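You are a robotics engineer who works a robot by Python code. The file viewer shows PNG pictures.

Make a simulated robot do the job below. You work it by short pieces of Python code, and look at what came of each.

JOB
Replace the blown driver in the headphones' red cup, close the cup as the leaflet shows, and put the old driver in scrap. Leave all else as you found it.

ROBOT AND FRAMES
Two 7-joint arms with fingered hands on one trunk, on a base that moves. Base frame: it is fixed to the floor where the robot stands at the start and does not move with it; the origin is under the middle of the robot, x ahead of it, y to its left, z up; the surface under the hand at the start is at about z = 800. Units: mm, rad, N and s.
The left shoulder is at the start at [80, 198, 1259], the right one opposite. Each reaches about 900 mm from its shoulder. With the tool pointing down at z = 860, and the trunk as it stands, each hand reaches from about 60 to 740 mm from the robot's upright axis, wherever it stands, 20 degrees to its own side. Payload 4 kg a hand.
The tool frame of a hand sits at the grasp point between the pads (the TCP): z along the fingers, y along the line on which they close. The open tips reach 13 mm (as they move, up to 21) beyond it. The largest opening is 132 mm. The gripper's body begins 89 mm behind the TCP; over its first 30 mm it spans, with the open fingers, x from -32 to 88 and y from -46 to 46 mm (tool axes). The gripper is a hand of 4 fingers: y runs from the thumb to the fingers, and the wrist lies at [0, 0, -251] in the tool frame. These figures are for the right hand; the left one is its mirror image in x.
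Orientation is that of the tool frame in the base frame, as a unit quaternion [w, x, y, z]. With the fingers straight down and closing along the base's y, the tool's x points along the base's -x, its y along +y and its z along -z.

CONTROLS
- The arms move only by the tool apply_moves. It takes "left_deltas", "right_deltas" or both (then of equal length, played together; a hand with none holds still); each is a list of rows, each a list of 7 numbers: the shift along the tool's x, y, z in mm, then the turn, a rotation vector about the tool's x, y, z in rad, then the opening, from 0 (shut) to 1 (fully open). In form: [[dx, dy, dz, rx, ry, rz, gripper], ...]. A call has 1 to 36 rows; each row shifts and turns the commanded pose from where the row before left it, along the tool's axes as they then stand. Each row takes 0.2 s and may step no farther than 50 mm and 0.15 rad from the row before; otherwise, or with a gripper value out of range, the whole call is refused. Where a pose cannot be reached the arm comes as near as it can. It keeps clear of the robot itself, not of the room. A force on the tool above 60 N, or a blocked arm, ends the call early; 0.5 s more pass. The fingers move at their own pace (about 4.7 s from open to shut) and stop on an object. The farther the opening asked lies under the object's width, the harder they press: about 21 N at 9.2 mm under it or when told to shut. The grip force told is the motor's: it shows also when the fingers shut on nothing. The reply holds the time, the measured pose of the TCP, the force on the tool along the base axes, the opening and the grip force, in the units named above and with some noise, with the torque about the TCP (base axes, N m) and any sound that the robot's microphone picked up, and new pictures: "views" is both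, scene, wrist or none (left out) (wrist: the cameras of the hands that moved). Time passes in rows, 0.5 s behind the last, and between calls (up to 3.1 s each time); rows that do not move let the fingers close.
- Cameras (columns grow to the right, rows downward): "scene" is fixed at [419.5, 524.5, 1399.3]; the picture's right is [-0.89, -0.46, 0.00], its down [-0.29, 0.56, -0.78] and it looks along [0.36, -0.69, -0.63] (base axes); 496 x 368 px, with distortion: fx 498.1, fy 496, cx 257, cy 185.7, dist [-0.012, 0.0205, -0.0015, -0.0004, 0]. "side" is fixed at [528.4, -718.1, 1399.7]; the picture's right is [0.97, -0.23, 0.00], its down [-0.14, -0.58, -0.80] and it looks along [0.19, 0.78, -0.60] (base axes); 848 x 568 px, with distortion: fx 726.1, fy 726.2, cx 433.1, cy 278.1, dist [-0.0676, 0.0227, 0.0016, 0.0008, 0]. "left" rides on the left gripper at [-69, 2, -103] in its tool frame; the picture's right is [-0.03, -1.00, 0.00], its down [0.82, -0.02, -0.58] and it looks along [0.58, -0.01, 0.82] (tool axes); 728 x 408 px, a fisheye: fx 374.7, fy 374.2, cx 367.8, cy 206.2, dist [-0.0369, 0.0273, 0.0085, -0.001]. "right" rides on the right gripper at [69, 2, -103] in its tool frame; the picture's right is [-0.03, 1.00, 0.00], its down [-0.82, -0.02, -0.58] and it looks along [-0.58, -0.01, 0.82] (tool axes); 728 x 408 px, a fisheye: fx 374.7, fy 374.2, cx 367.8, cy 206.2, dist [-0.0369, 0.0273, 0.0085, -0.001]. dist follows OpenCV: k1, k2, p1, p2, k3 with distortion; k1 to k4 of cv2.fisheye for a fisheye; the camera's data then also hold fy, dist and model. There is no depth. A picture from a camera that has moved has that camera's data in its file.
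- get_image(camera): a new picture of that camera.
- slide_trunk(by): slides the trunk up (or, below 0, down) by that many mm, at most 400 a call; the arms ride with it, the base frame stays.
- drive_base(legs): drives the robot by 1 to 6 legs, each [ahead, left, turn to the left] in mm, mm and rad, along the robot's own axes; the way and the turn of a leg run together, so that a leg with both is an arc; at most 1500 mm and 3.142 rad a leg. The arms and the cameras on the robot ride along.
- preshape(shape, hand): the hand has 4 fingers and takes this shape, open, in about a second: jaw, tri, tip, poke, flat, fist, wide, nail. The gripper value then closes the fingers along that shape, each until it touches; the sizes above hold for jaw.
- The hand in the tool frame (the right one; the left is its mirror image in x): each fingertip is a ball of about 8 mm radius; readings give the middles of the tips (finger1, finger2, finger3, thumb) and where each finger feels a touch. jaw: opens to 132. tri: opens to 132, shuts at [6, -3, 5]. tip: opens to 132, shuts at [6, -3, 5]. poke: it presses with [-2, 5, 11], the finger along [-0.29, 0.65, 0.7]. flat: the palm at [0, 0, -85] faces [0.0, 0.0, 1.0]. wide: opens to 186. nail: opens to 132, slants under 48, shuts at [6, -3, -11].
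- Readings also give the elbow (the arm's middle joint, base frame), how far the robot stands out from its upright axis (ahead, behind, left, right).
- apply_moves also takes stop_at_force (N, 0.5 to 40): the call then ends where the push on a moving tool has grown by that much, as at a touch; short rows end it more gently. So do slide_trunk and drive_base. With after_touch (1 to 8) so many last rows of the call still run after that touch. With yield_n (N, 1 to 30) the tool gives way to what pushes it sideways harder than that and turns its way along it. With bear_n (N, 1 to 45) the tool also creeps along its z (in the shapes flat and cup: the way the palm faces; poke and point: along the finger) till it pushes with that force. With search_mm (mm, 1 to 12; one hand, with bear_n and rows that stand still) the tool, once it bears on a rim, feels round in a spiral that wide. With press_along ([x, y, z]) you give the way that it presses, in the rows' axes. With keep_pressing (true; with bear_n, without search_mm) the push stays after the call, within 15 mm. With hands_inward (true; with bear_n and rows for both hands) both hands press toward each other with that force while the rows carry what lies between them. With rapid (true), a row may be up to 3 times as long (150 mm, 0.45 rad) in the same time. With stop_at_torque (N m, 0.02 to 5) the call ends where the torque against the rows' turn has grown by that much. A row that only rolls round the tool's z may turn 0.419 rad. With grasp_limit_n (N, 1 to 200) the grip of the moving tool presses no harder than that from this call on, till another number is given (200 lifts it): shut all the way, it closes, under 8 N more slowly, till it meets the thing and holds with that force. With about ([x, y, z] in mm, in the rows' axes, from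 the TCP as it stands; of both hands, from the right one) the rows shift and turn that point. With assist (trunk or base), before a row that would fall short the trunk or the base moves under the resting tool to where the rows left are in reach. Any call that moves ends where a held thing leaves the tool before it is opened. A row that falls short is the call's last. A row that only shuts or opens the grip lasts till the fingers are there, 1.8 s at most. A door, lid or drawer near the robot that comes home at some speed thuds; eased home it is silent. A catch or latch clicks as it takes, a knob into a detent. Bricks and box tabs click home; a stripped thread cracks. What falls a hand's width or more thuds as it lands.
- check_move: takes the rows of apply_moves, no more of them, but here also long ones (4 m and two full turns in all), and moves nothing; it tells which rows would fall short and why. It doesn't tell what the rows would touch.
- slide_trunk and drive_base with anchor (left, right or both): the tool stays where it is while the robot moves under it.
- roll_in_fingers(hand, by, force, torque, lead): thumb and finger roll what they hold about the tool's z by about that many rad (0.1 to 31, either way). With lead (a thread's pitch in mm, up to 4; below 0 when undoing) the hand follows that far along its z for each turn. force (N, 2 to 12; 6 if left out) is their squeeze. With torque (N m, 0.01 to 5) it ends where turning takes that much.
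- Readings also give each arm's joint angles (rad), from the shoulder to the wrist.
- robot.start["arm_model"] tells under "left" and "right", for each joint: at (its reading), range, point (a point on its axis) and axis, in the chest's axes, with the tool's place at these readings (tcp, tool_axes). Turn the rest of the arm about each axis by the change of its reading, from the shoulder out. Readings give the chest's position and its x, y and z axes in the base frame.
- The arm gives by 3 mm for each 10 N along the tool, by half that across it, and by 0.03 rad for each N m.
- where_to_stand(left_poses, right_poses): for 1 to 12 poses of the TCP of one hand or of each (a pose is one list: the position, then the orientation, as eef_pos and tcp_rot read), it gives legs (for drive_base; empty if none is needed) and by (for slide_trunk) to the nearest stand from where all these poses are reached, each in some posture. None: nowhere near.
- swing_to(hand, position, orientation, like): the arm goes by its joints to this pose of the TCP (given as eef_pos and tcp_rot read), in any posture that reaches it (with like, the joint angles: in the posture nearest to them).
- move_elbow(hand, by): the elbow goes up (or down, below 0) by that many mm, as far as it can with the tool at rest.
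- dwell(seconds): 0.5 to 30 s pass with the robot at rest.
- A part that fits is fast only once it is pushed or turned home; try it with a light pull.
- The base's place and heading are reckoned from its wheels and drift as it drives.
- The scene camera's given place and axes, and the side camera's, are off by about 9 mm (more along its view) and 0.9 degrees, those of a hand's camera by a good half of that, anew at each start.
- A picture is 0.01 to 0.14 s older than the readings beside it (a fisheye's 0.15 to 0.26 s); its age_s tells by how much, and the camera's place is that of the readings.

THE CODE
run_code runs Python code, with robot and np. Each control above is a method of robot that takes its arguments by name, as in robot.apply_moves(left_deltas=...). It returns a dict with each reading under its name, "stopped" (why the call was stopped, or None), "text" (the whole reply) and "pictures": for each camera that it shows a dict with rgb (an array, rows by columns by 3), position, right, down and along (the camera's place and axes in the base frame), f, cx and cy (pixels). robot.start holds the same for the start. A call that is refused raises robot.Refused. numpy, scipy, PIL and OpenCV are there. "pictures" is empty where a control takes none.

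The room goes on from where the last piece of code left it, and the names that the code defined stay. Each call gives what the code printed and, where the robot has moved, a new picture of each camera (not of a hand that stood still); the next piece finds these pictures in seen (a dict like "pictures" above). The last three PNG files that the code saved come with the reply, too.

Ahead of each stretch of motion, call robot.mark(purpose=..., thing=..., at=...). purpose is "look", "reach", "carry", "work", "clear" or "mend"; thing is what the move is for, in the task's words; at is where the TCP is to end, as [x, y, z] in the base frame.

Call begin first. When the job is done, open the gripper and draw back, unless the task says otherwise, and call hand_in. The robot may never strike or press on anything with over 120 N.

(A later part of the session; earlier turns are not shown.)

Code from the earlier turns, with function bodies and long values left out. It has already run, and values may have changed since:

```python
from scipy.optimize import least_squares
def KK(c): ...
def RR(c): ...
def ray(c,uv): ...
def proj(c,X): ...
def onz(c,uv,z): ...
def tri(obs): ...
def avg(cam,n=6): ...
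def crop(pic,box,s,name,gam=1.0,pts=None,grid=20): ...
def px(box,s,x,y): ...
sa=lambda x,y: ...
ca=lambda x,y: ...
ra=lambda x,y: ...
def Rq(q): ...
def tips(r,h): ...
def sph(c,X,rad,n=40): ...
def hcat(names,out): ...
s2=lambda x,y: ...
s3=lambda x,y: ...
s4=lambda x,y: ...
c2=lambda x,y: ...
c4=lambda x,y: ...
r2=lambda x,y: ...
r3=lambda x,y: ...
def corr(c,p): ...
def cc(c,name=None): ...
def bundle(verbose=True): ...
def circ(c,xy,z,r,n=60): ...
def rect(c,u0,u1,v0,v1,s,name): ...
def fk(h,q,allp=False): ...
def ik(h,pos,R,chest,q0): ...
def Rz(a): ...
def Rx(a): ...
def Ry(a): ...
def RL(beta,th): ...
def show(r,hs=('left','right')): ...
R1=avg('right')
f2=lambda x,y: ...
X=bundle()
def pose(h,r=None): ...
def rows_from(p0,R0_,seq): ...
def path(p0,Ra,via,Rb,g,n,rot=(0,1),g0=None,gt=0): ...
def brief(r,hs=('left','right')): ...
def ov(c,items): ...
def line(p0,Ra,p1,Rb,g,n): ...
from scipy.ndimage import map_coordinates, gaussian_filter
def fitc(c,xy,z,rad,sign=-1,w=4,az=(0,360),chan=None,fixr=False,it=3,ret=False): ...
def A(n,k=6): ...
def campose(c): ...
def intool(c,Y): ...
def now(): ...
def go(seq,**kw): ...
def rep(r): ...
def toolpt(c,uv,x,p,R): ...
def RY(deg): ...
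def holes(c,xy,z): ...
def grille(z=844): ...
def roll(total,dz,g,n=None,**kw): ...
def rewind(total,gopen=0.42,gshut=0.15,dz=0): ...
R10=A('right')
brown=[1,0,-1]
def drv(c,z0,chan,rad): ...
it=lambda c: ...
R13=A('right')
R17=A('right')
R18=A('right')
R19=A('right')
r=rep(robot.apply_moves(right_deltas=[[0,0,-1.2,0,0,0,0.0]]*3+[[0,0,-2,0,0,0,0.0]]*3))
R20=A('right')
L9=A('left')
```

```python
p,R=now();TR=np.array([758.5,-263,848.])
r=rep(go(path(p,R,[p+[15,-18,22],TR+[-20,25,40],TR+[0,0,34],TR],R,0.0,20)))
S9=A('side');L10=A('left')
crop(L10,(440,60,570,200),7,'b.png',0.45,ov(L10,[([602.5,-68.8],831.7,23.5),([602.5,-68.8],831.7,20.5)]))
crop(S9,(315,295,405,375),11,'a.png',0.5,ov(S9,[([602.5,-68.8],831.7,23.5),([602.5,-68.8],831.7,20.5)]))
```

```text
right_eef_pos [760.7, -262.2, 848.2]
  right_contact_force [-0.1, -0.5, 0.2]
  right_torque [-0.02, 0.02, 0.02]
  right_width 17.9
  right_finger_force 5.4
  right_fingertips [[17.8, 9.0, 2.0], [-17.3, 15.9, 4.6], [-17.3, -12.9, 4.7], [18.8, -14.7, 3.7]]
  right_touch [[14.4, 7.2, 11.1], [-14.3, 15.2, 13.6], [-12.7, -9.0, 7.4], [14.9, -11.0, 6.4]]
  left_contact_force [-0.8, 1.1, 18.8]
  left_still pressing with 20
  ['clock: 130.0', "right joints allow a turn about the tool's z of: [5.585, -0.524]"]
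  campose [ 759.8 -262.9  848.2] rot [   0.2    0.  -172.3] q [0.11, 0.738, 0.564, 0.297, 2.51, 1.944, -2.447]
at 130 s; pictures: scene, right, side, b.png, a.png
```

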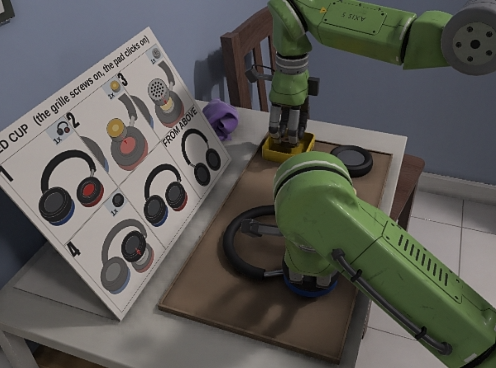

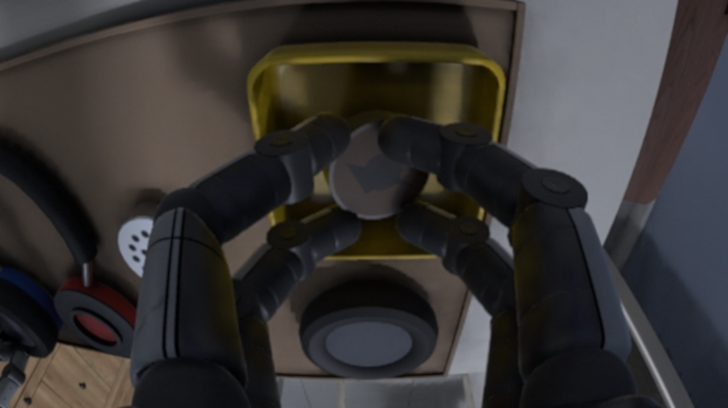

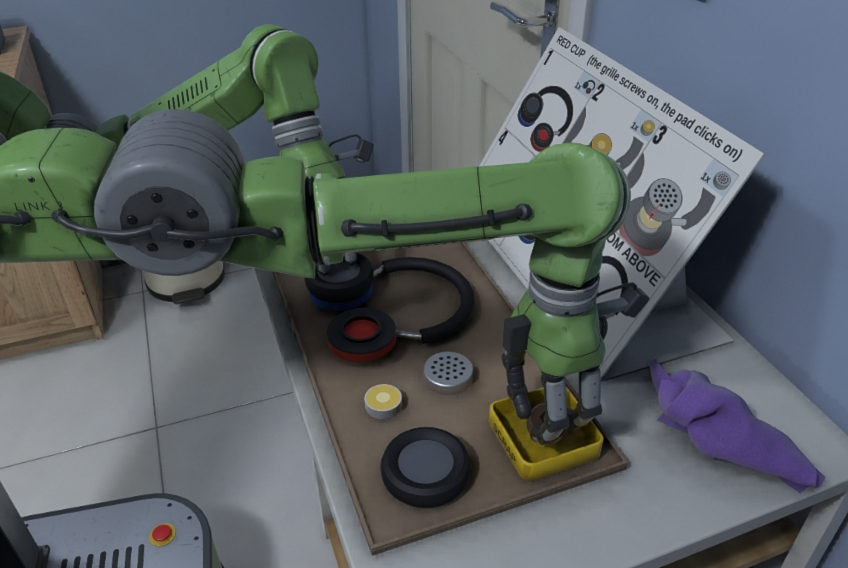

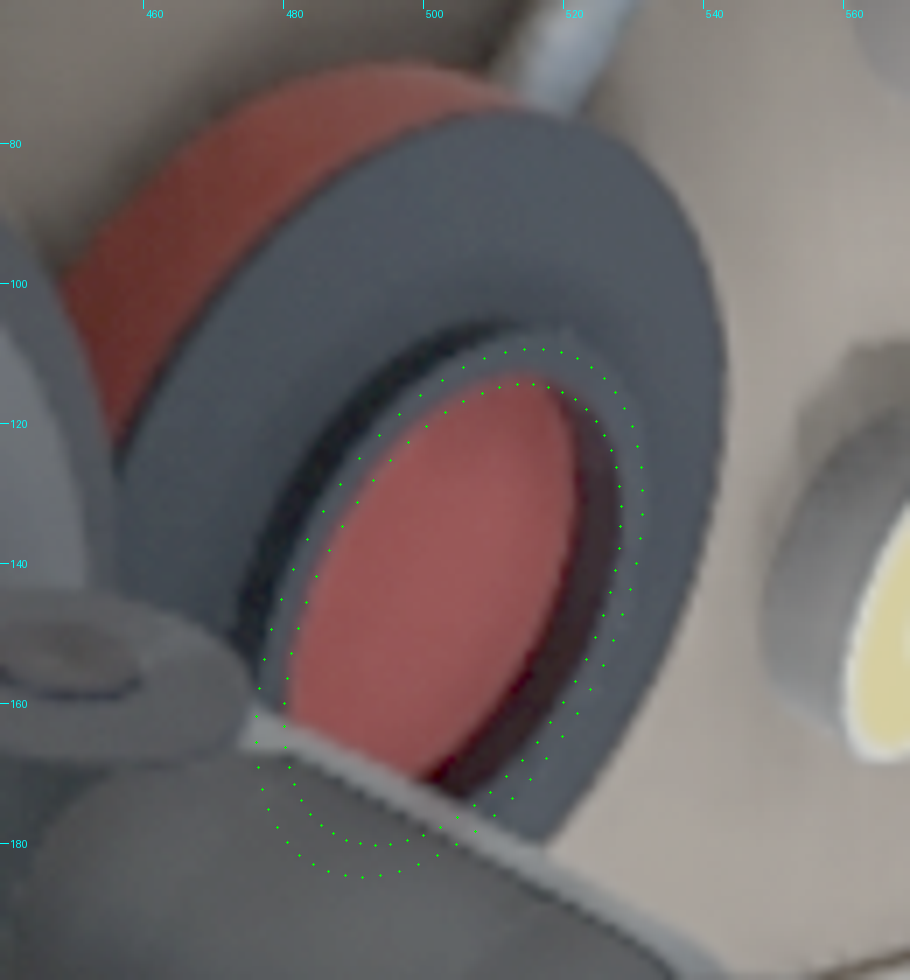

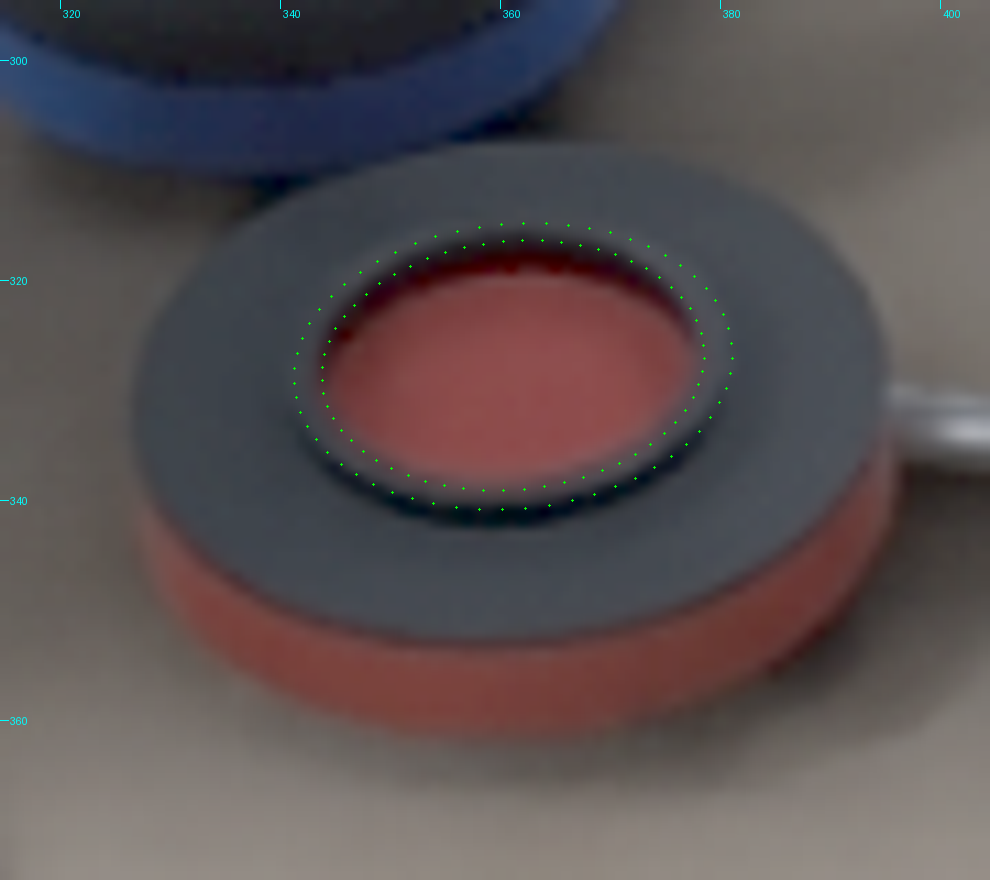

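```python
r=rep(robot.apply_moves(right_deltas=[[0,0,2.5,0,0,0,0.0]]*5,stop_at_force=2.0))
gold=[1,0,-1]
print(fitc(R1,X['drv'],822.5,18.3,chan=gold),fitc(R20,X['drv'],822.5,18.3,chan=gold))
p,R=now();ND=np.array([607.8,-177.0,822.5]);H=np.r_[ND[:2],842]
robot.mark(purpose='reach',thing='new driver',at=[607.8,-177,826.5])
up=np.r_[p[:2],856]
seq=[(p,R,0.24)]*2+line(p,R,up,R,0.24,3)+path(up,R,[up+[0,0,22],H+[25,-12,38],H],RY(188),0.30,12,g0=0.24,gt=0.2)
r=rep(go(seq))
R21=A('right');Y=drv(R21,822.5,gold,18.3)
```

```text
right_eef_pos [759.5, -263.2, 841.5]
  right_contact_force [-0.6, 0.8, -0.8]
  right_torque [0.01, -0.01, -0.02]
  right_width 18.7
  right_finger_force 5.5
  right_fingertips [[17.1, 6.9, 1.7], [-17.3, 15.9, 4.6], [-18.0, -13.2, 3.8], [18.8, -14.7, 3.7]]
  right_touch [[14.0, 6.0, 11.3], [-13.9, 15.1, 14.3], [-12.8, -8.9, 7.3], [14.8, -11.9, 6.0]]
  left_contact_force [-0.9, 1.3, 19.7]
  left_still pressing with 20
  ['clock: 134.0', "right joints allow a turn about the tool's z of: [5.585, -0.524]", "stopped in row 5 (right hand): the force on the tool changed by as much as was asked; the commanded pose now lies on the row's line, as far along as the tool got"]
  campose [ 760.7 -262.5  840.3] rot [   0.2    0.  -172.3] q [0.11, 0.747, 0.532, 0.3, 2.522, 1.918, -2.436]
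(array([ 608.12, -176.3 ,   18.15]), 0.0) (array([ 608.71, -175.4 ,   17.89]), 0.01)
  right_eef_pos [605.1, -179.5, 840.9]
  right_contact_force [-0.3, 0.2, -0.1]
  right_torque [0.01, 0.01, -0.01]
  right_width 39.5
  right_finger_force 0.0
  right_fingertips [[17.8, 27.5, 4.9], [-17.9, 28.0, 5.2], [-17.7, -27.5, 5.5], [18.1, -28.3, 5.4]]
  left_contact_force [-1.2, 1.0, 18.9]
  left_still pressing with 20
  ['clock: 138.8', "right joints allow a turn about the tool's z of: [5.934, -0.524]"]
  campose [ 605.3 -177.7  841.7] rot [   0.3   -0.4 -171.8] q [-0.047, -0.23, 1.349, 0.684, 2.323, 2.258, -2.482]
driver at [ 608.11 -175.74  820.76] in tool [ 3.   -1.58 20.96] 0.01
at 139 s; pictures: scene, right, side
```

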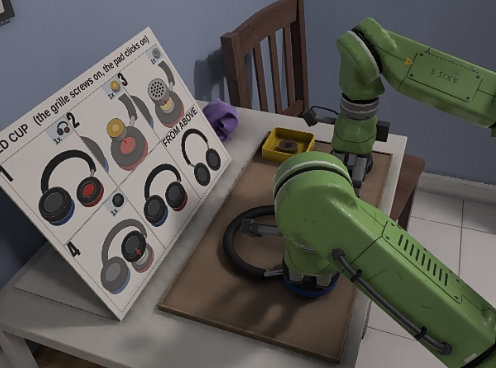

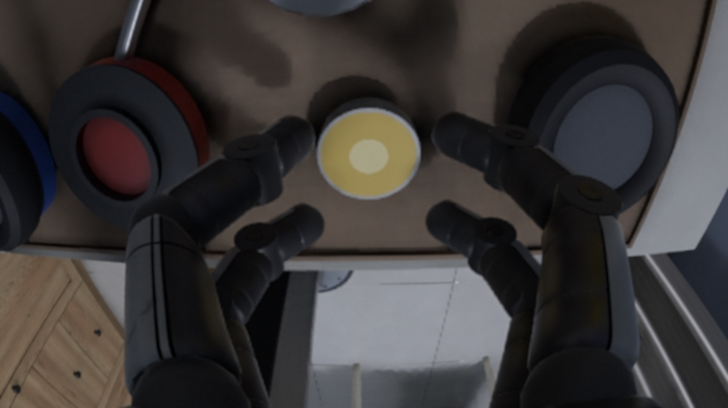

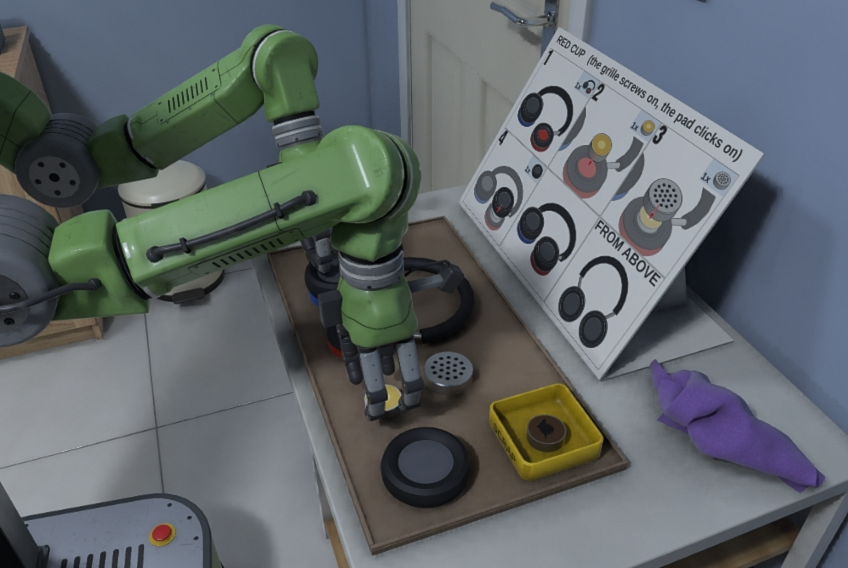

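```python
for c,z,ch_ in [(R10,839.3,brown),(R17,839.7,brown),(R21,821.5,gold)]:
    f=fitc(c,campose(c)[0][:2],z,18.3,chan=ch_);f2_=fitc(c,f[0][:2],z,20.2,w=1.2,az=(-60,70));f3=fitc(c,f[0][:2],z,20.2,w=1.2);print(f,f3,f[0][2]/f3[0][2])
robot.mark(purpose='reach',thing='new driver',at=[608.5,-176,826])
Y=drv(R21,822,gold,18.15);t=intool(R21,Y)
p,R=now();G=Y+[0,0,5.0]
r=rep(go(path(p,R,[G+[0,0,7],G],RY(188),0.27,5)))
R22=A('right');Y=drv(R22,822,gold,18.15)
```

```text
(array([601.54, -68.15,  18.27]), 0.11) (array([601.88, -68.06,  19.85]), 0.09) 0.920403022670025
(array([602.53, -68.66,  18.3 ]), 0.11) (array([602.85, -68.6 ,  19.89]), 0.1) 0.9200603318250378
(array([ 608.5 , -175.69,   18.2 ]), 0.01) (array([ 608.52, -175.76,   19.87]), 0.0) 0.9159536990437845
driver at [ 608.64 -175.66  821.79] in tool [ 3.54 -1.58 19.93] 0.02
  right_eef_pos [608.8, -176.0, 827.5]
  right_contact_force [-0.5, 0.6, -0.4]
  right_torque [-0.01, -0.02, 0.0]
  right_width 34.5
  right_finger_force 0.0
  right_fingertips [[18.1, 26.1, 6.1], [-17.7, 26.5, 4.9], [-18.3, -25.9, 4.9], [18.2, -26.1, 6.3]]
  left_contact_force [-0.6, 1.2, 19.3]
  left_still pressing with 20
  ['clock: 140.4', "right joints allow a turn about the tool's z of: [5.934, -0.698]"]
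  campose [ 609.8 -174.3  827.8] rot [  -0.2    0.4 -171.8] q [-0.049, -0.195, 1.29, 0.677, 2.358, 2.218, -2.452]
driver at [ 609.64 -175.44  821.88] in tool [-0.19  1.16  5.82] 0.02
at 141 s; pictures: scene, right, side
```

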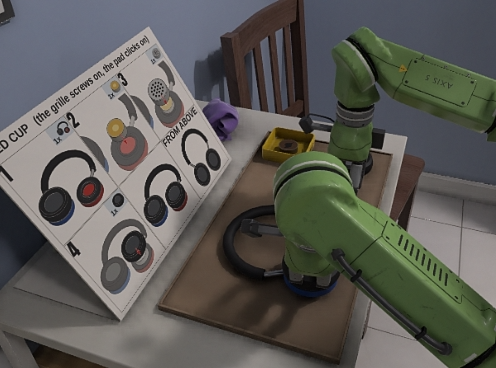

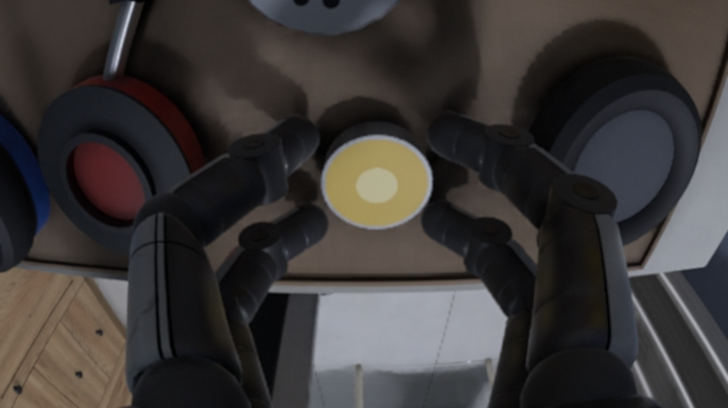

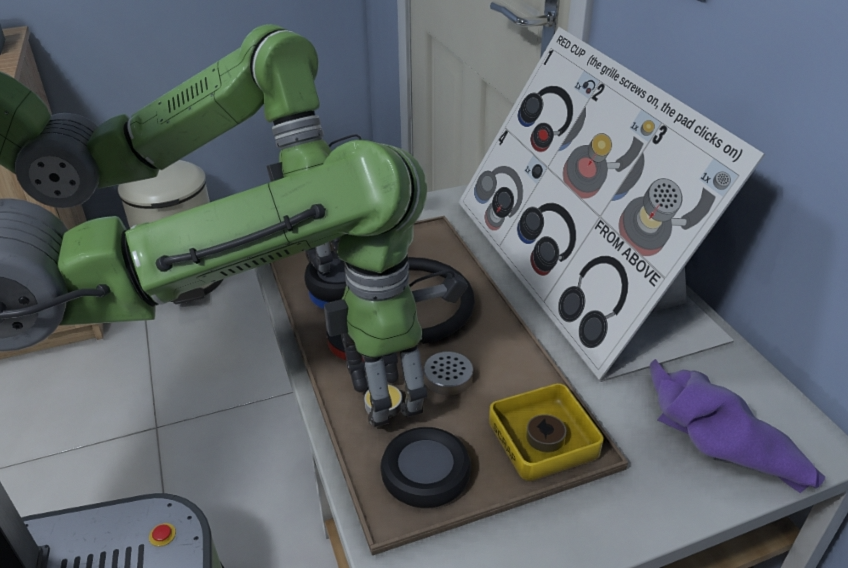

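```python
r=rep(robot.apply_moves(right_deltas=[[-0.2,0.8,2.3,0,0,0,0.27],[0,0,0,0,0,0,0.27]]+[[0,0,0,0,0,0,0.0]]*3,grasp_limit_n=7))
R23=A('right');Y=drv(R23,822,gold,18.22)
```

```text
right_eef_pos [609.6, -176.7, 824.3]
  right_contact_force [0.3, 0.0, -0.5]
  right_mean force [0.07, 0.11, 0.01]
  right_torque [0.01, 0.01, 0.02]
  right_width 18.4
  right_finger_force 5.2
  right_fingertips [[18.2, 16.1, 4.2], [-18.0, 18.6, 4.7], [-18.5, -19.1, 5.1], [17.8, -15.5, 4.8]]
  right_touch [[14.0, 12.5, 4.7], [-14.8, 13.3, 5.1], [-15.2, -15.1, 4.9], [15.5, -11.7, 4.6]]
  left_contact_force [-0.6, 0.7, 19.2]
  left_still pressing with 20
  ['clock: 144.7', "right joints allow a turn about the tool's z of: [5.934, -0.698]"]
  campose [ 609.2 -176.9  825. ] rot [  -0.2    0.4 -171.9] q [-0.045, -0.197, 1.285, 0.679, 2.363, 2.211, -2.45]
driver at [ 608.64 -177.06  822.12] in tool [-0.56  0.06  2.9 ] 0.1
at 145 s; pictures: scene, right, side
```

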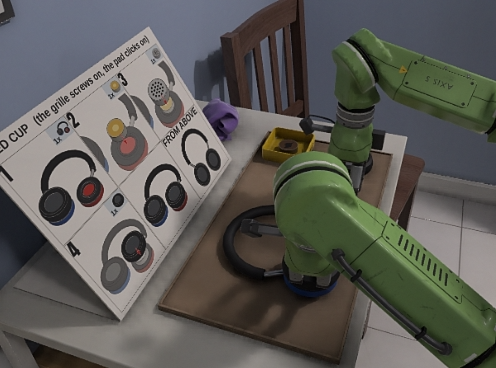

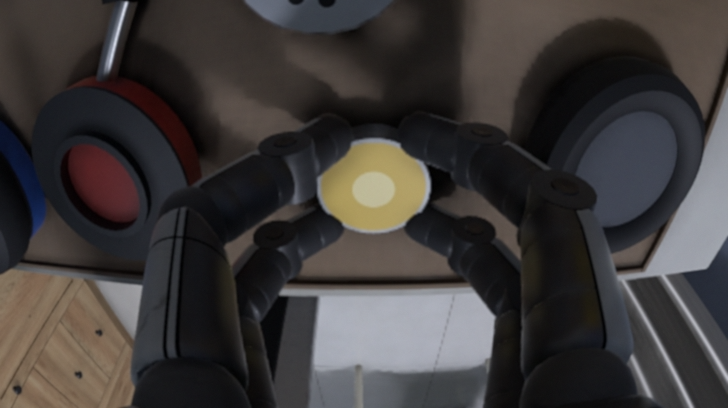

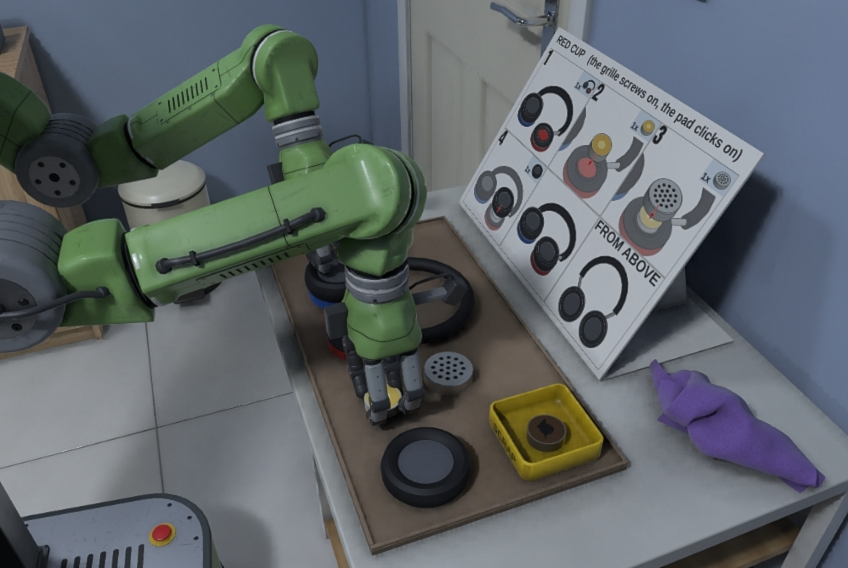

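```python
CUP=np.array([602.9,-68.8]);p,R=now();H=np.r_[CUP+[0.5,0],852]
robot.mark(purpose='carry',thing='new driver (into the red cup)',at=[*CUP,846])
up=p+[0,0,12]
r=rep(go(line(p,R,up,R,0,3)+path(up,R,[up+[0,0,26],H+[0,-8,18],H],RY(188),0,11)))
R24=A('right');Y=drv(R24,849,gold,18.22)
def cupfit(c,z0=827.5,ret=False):
    k=cc(c);a=c['rgb'].astype(float);p,R=campose(c);yaw=np.degrees(np.arctan2(R[1,0],R[0,0]))
    g=gaussian_filter((a[...,0]-a[...,2]),0.8)
    t=np.radians(yaw+np.r_[np.arange(-60,61,2.),np.arange(160,201,2.)]);q=np.array([*CUP,z0]);w=4
    for j in range(4):
        rs=40.5+np.arange(-w,w+.01,.05)
        Yy=np.stack([q[0]+np.outer(np.cos(t),rs),q[1]+np.outer(np.sin(t),rs),np.full((len(t),len(rs)),q[2])],-1)
        u=proj(k,Yy.reshape(-1,3));v=map_coordinates(g,[u[:,1],u[:,0]],order=3,mode='nearest').reshape(len(t),-1)
        i=np.gradient(v,axis=1).argmax(1);U=u.reshape(len(t),-1,2)[np.arange(len(t)),i]
        s=least_squares(lambda q:np.linalg.norm(onz(k,U,q[2])[:,:2]-q[:2],axis=1)-40.5,q,loss='cauchy',f_scale=.25);q=s.x;w=max(1.5,w/2)
    return (q,U) if ret else q
for c in (R10,R13,R17,R18):
    q=cupfit(c);Yd=drv(c,839.7,brown,18.3);print('   cup',q.round(2),'drv-cup',(Yd-q).round(2))
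q,U=cupfit(R24,ret=True);print('now cup',q.round(2),'drv-cup',(Y-q).round(2))
crop(R24,(250,30,500,270),4.5,'a.png',0.5,U)
L11=A('left');crop(L11,(440,60,620,200),6,'b.png',0.45)
```

```text
right_eef_pos [603.1, -67.6, 850.3]
  right_contact_force [-0.2, 0.5, -0.2]
  right_torque [0.06, 0.01, 0.01]
  right_width 19.6
  right_finger_force 4.8
  right_fingertips [[18.2, 16.1, 4.2], [-18.0, 18.6, 4.7], [-18.5, -19.1, 5.1], [18.8, -16.8, 4.5]]
  right_touch [[14.1, 12.2, 6.1], [-14.6, 14.0, 5.4], [-15.3, -15.2, 4.7], [13.6, -12.1, 5.1]]
  left_contact_force [0.4, 0.4, 19.3]
  left_still pressing with 20
  ['clock: 150.3', "right joints allow a turn about the tool's z of: [5.585, -0.873]"]
  campose [602.3 -68.7 850.7] rot [  -0.2   -0.5 -171.9] q [-0.297, -0.126, 1.279, 0.67, 2.292, 2.304, -2.262]
driver at [601.76 -69.03 848.58] in tool [-0.6   0.25  2.18] 0.09
driver at [601.39 -68.18 839.03] in tool [-0.45  1.15 15.78] 0.12
   cup [601.62 -68.05 826.98] drv-cup [-0.23 -0.13 12.05]
driver at [602.9  -68.4  839.64] in tool [ 0.95 -0.27  8.56] 0.1
   cup [603.13 -68.05 827.6 ] drv-cup [-0.23 -0.35 12.04]
driver at [602.54 -68.66 839.7 ] in tool [0.19 0.04 7.58] 0.12
   cup [602.94 -68.08 828.09] drv-cup [-0.4  -0.58 11.61]
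driver at [603.84 -69.47 839.7 ] in tool [0.75 0.11 6.81] 0.18
   cup [604.21 -68.59 827.87] drv-cup [-0.37 -0.88 11.83]
now cup [602.35 -69.16 826.89] drv-cup [-0.59  0.13 21.69]
at 151 s; pictures: scene, right, side, a.png, b.png
```

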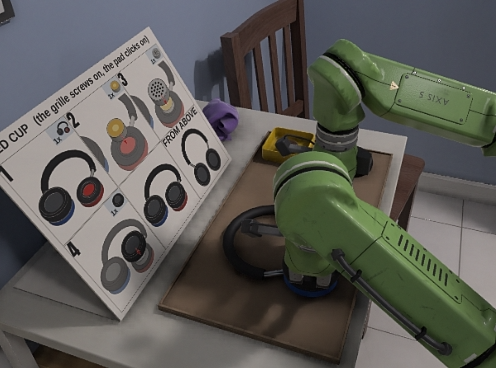

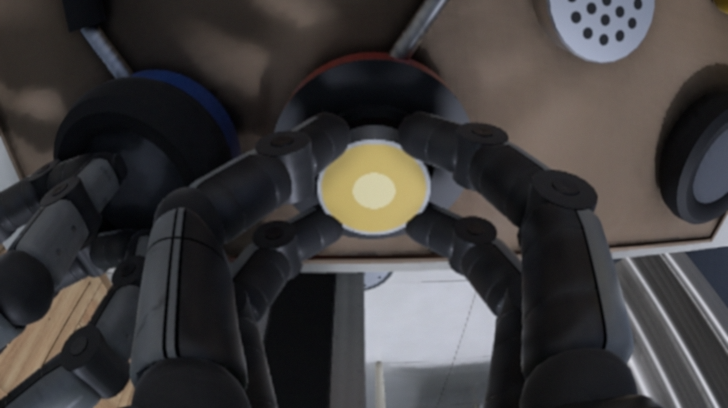

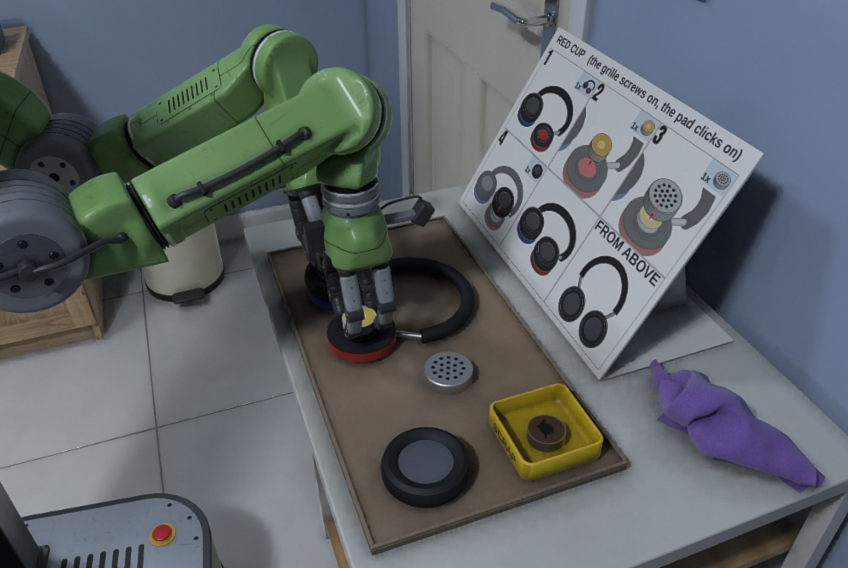

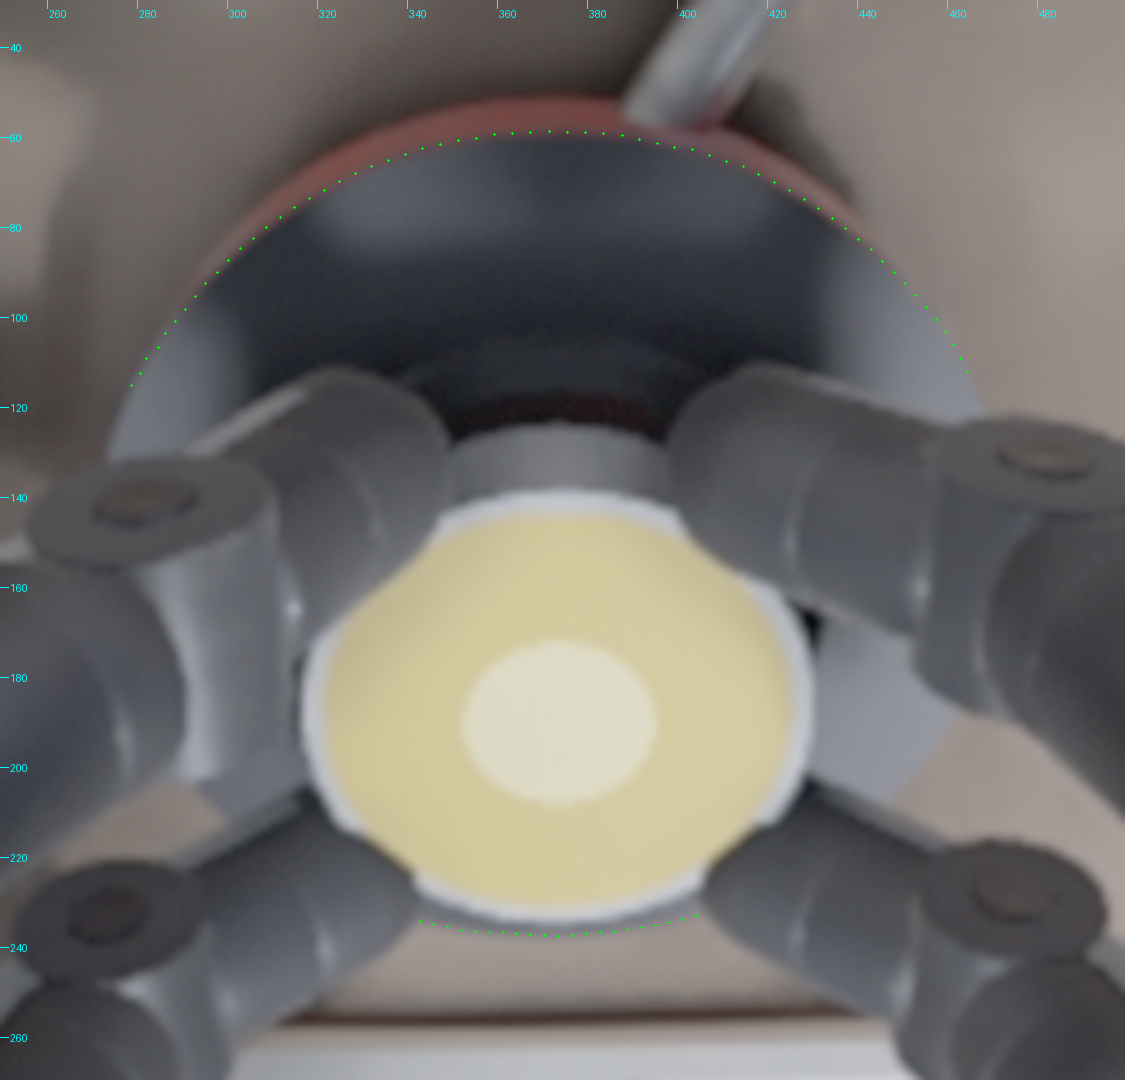

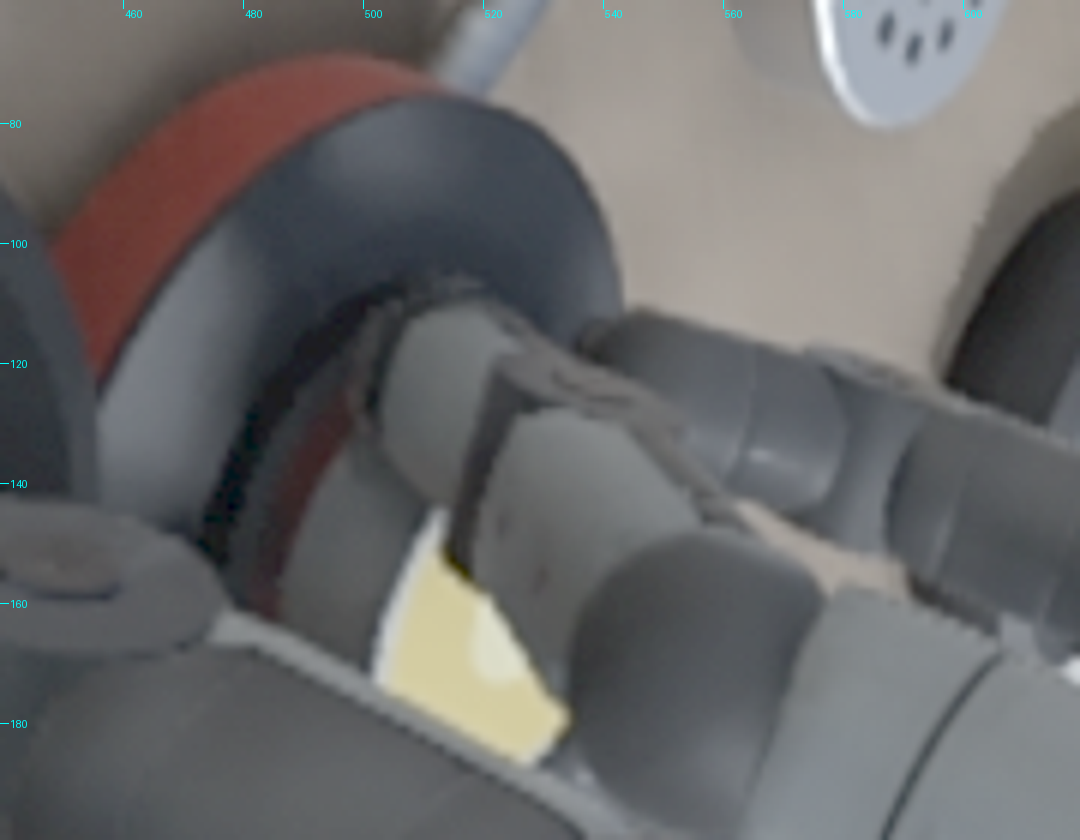

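```python
p,R=now()
a=p+[0.4,-0.4,-2]
r=rep(go([(a,R,0)]+line(a,R,a-[0,0,8],R,0,8),stop_at_force=3.0))
R25=A('right');Y=drv(R25,843,gold,18.22);q=cupfit(R25);print('cup',q.round(2),'drv-cup',(Y-q).round(2),'cup in tool',intool(R25,q))
L11=A('left');crop(L11,(440,60,620,200),6,'b.png',0.45);crop(R25,(250,30,500,270),4.5,'a.png',0.5)
```

```text
right_eef_pos [605.0, -69.3, 847.6]
  right_contact_force [0.3, 0.8, 1.1]
  right_torque [0.0, -0.04, -0.03]
  right_width 20.5
  right_finger_force 4.4
  right_fingertips [[18.2, 16.1, 4.2], [-18.0, 18.6, 4.7], [-18.5, -19.1, 5.1], [19.3, -15.1, 4.8]]
  right_touch [[14.3, 12.6, 5.2], [-15.1, 14.7, 4.6], [-14.3, -15.1, 4.9], [14.1, -11.8, 5.1]]
  left_contact_force [-0.8, -0.7, 18.6]
  left_still pressing with 20
  ['clock: 155.2', "right joints allow a turn about the tool's z of: [5.585, -0.873]", "stopped in row 6 (right hand): the force on the tool changed by as much as was asked; the commanded pose now lies on the row's line, as far along as the tool got"]
  campose [605.1 -69.5 846.4] rot [  -0.1   -0.7 -171.8] q [-0.293, -0.12, 1.262, 0.672, 2.302, 2.288, -2.255]
driver at [604.56 -69.88 844.6 ] in tool [-0.61  0.28  1.88] 0.09
cup [604.04 -69.29 827.97] drv-cup [ 0.52 -0.59 16.63] cup in tool [-1.01 -0.5  18.51]
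at 156 s; pictures: scene, right, side, b.png, a.png
```

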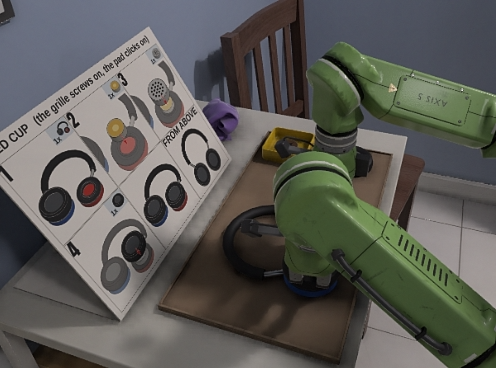

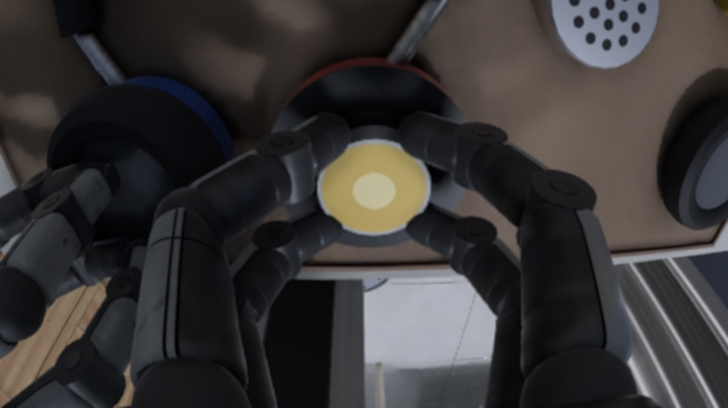

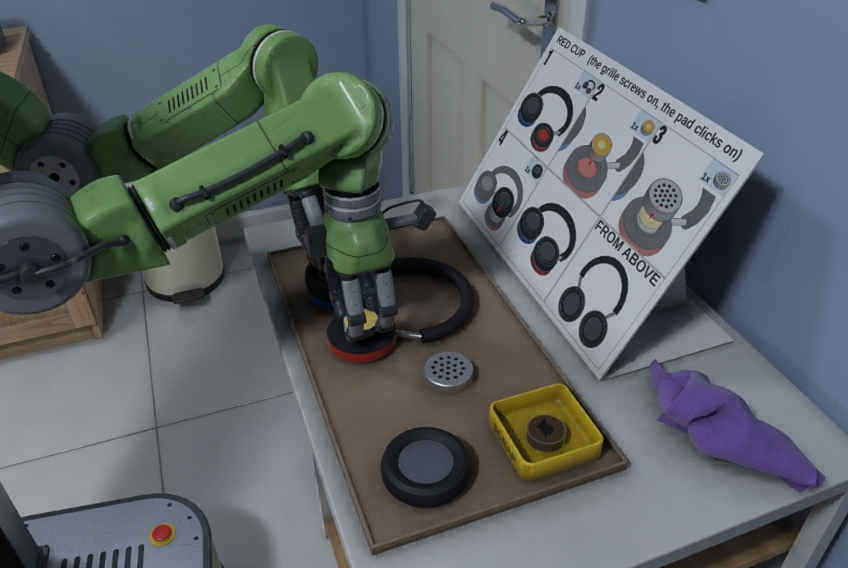

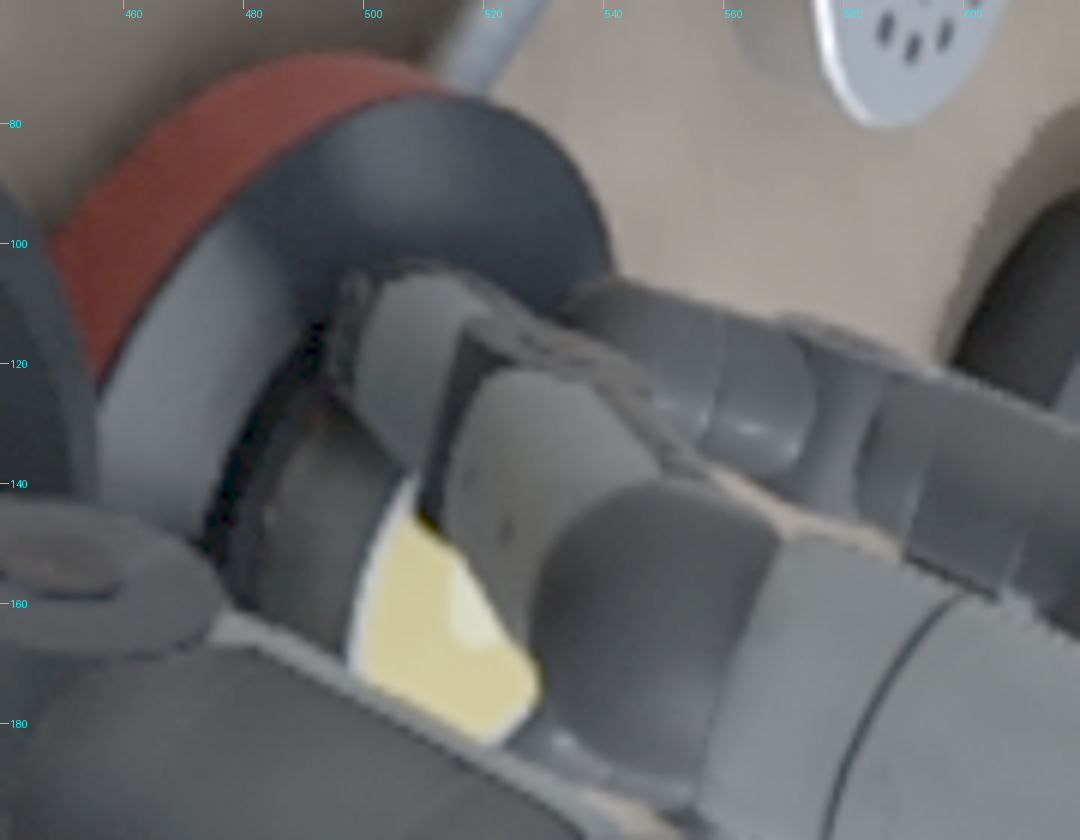

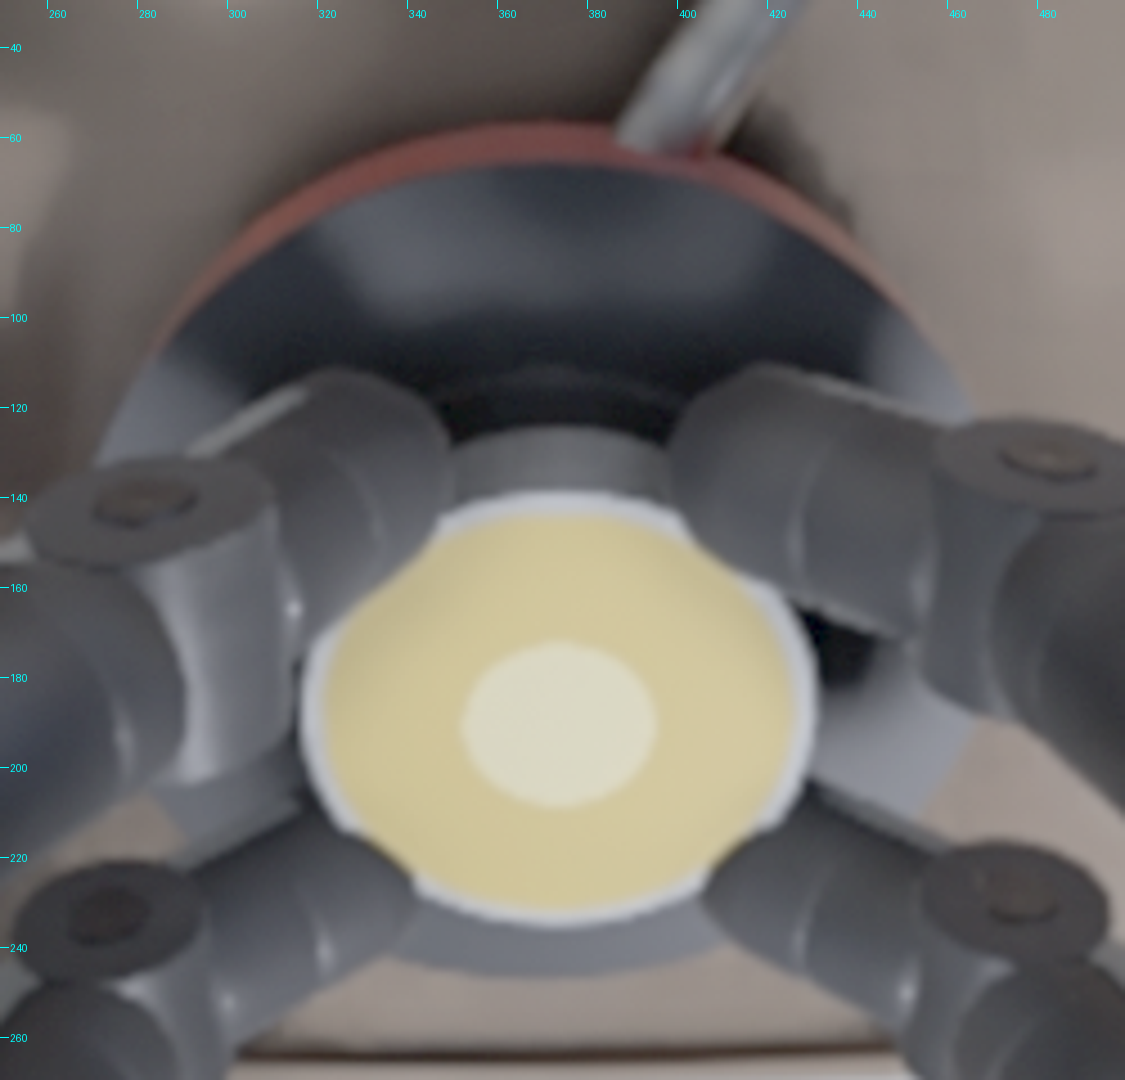

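```python
r=rep(robot.apply_moves(right_deltas=[[-0.22,-0.11,0,0,0,0,0.0]]*5+[[0,0,0,0,0,0,0.0]]*3,bear_n=1.5))
def state():
    c=A('right');Y=drv(c,843,gold,18.22);q=cupfit(c);print('cup',q.round(2),'drv-cup',(Y-q).round(2),'cup in tool',intool(c,q))
    L=A('left');crop(L,(440,60,620,200),4.5,'t1.png',0.45);crop(c,(260,40,490,260),3,'t2.png',0.5);hcat(['t1.png','t2.png'],'a.png');return c,Y,q
_=state()
```

```text
right_eef_pos [603.1, -68.1, 846.3]
  right_contact_force [0.8, -0.7, 3.0]
  right_mean force [0.99, 0.13, 1.78]
  right_torque [0.04, -0.04, -0.01]
  right_width 20.4
  right_finger_force 7.2
  right_fingertips [[18.7, 15.3, 5.2], [-18.0, 18.6, 4.7], [-18.2, -18.8, 4.1], [19.3, -15.1, 4.8]]
  right_touch [[13.6, 13.3, 6.3], [-14.7, 14.3, 5.1], [-15.1, -13.4, 4.9], [13.6, -12.8, 5.9]]
  left_contact_force [-0.5, -0.2, 19.7]
  left_still pressing with 20
  ['clock: 159.8', "right joints allow a turn about the tool's z of: [5.585, -0.873]"]
  campose [602.3 -67.2 846. ] rot [   0.1   -0.5 -171.8] q [-0.295, -0.126, 1.265, 0.677, 2.302, 2.29, -2.253]
driver at [601.77 -67.69 844.13] in tool [-0.61  0.38  1.9 ] 0.09
cup [602.28 -67.55 827.4 ] drv-cup [-0.51 -0.14 16.73] cup in tool [-0.1   0.21 18.63]
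at 160 s; pictures: scene, side, a.png
```

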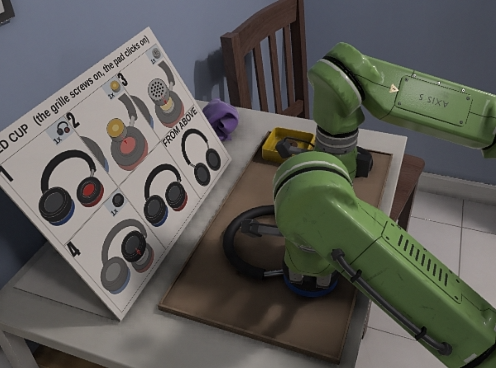

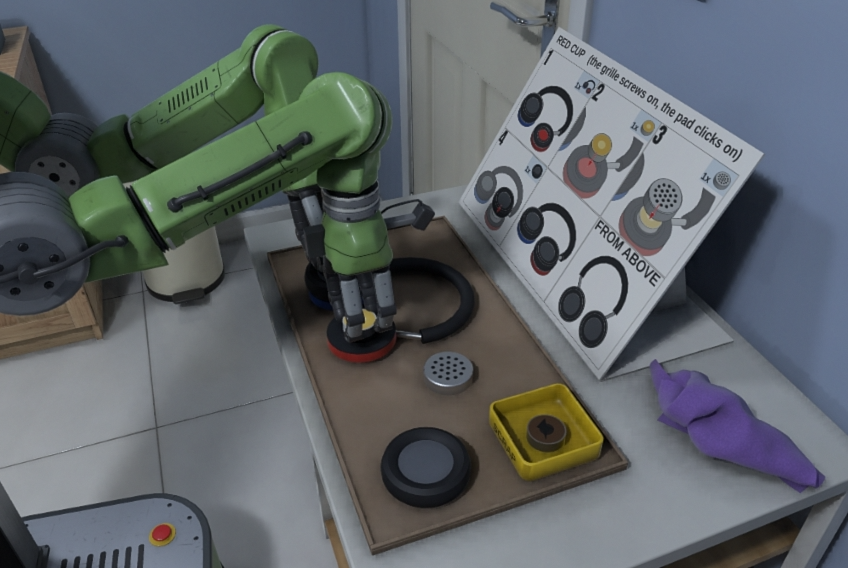

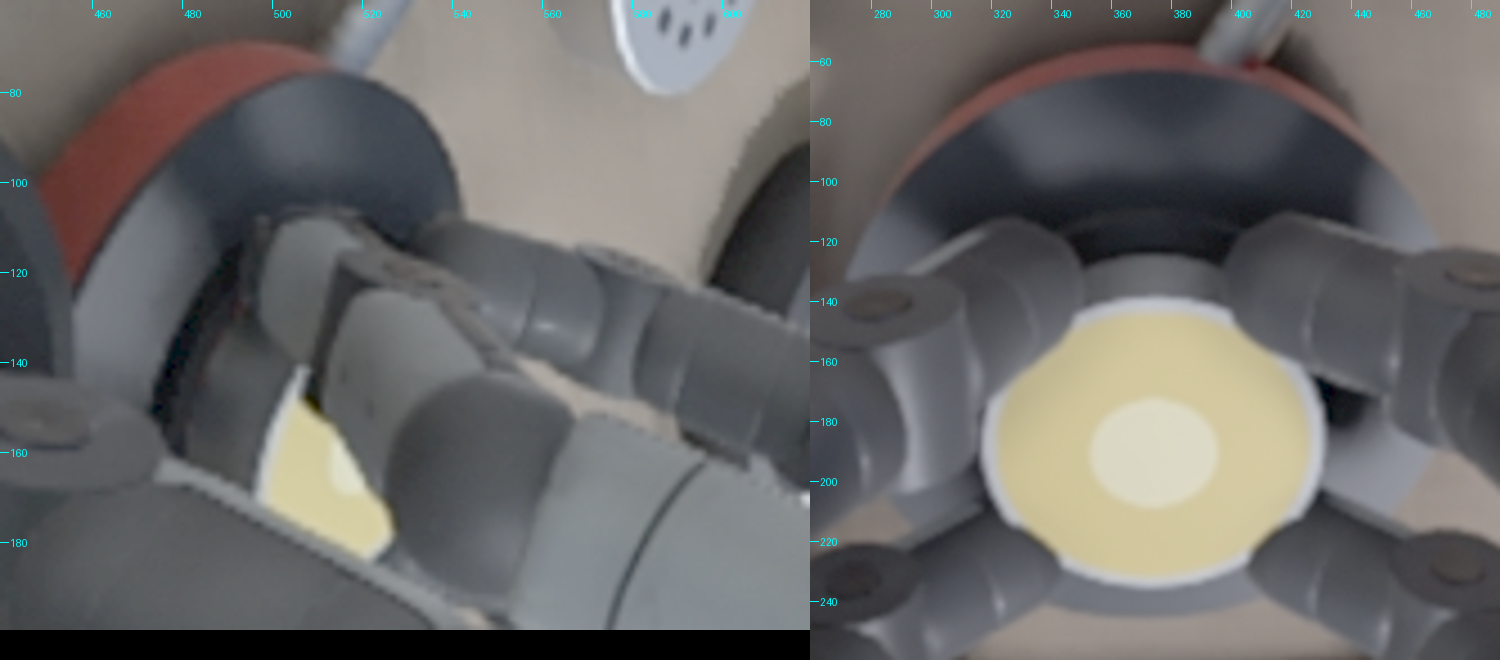

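```python
r=rep(robot.apply_moves(right_deltas=[[0.25,0,-0.1,0,0,0,0.0]]*2))
c,Y,q=state()
if np.hypot(*((Y-q)[:2]-[-0.15,-0.1]))<0.45:
    r=rep(robot.apply_moves(right_deltas=[[0,0,0,0,0,0,0.24]]*2))
    c,Y,q=state()
```

```text
right_eef_pos [603.2, -68.2, 846.3]
  right_contact_force [-0.5, 0.7, 0.7]
  right_torque [-0.02, -0.01, -0.04]
  right_width 20.5
  right_finger_force 4.9
  right_fingertips [[18.7, 15.3, 5.2], [-18.0, 18.6, 4.7], [-18.2, -18.8, 4.1], [17.4, -15.4, 5.3]]
  right_touch [[14.7, 11.6, 4.9], [-14.9, 14.1, 5.2], [-14.9, -15.5, 4.0], [14.2, -13.2, 6.4]]
  left_contact_force [-0.4, 0.3, 19.8]
  left_still pressing with 20
  ['clock: 163.2', "right joints allow a turn about the tool's z of: [5.585, -0.873]"]
  campose [602.4 -67.4 846.2] rot [   0.    -0.6 -171.8] q [-0.295, -0.126, 1.265, 0.675, 2.3, 2.29, -2.255]
driver at [601.82 -67.66 844.43] in tool [-0.69  0.25  1.81] 0.09
cup [602.35 -67.56 827.68] drv-cup [-0.53 -0.1  16.74] cup in tool [-0.15  0.12 18.56]
  right_eef_pos [603.3, -68.2, 846.2]
  right_contact_force [-0.1, -0.7, 0.3]
  right_mean force [0.14, -0.09, 0.63]
  right_torque [0.03, -0.02, 0.0]
  right_width 32.9
  right_finger_force 0.0
  right_fingertips [[17.3, 22.9, 5.0], [-17.3, 23.0, 5.0], [-18.8, -22.5, 5.2], [18.2, -23.6, 5.0]]
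  left_contact_force [0.1, -0.2, 20.1]
  left_still pressing with 20
  ['clock: 166.0', "right joints allow a turn about the tool's z of: [5.585, -0.873]"]
  campose [602.5 -67.3 846. ] rot [   0.1   -0.6 -171.8] q [-0.295, -0.126, 1.265, 0.675, 2.302, 2.29, -2.253]
driver at [602.47 -66.96 839.66] in tool [-0.03 -0.36  6.32] 0.01
cup [602.41 -67.5  827.8 ] drv-cup [ 0.06  0.54 11.86] cup in tool [-0.17  0.09 18.18]
at 167 s; pictures: scene, right, side, a.png
```

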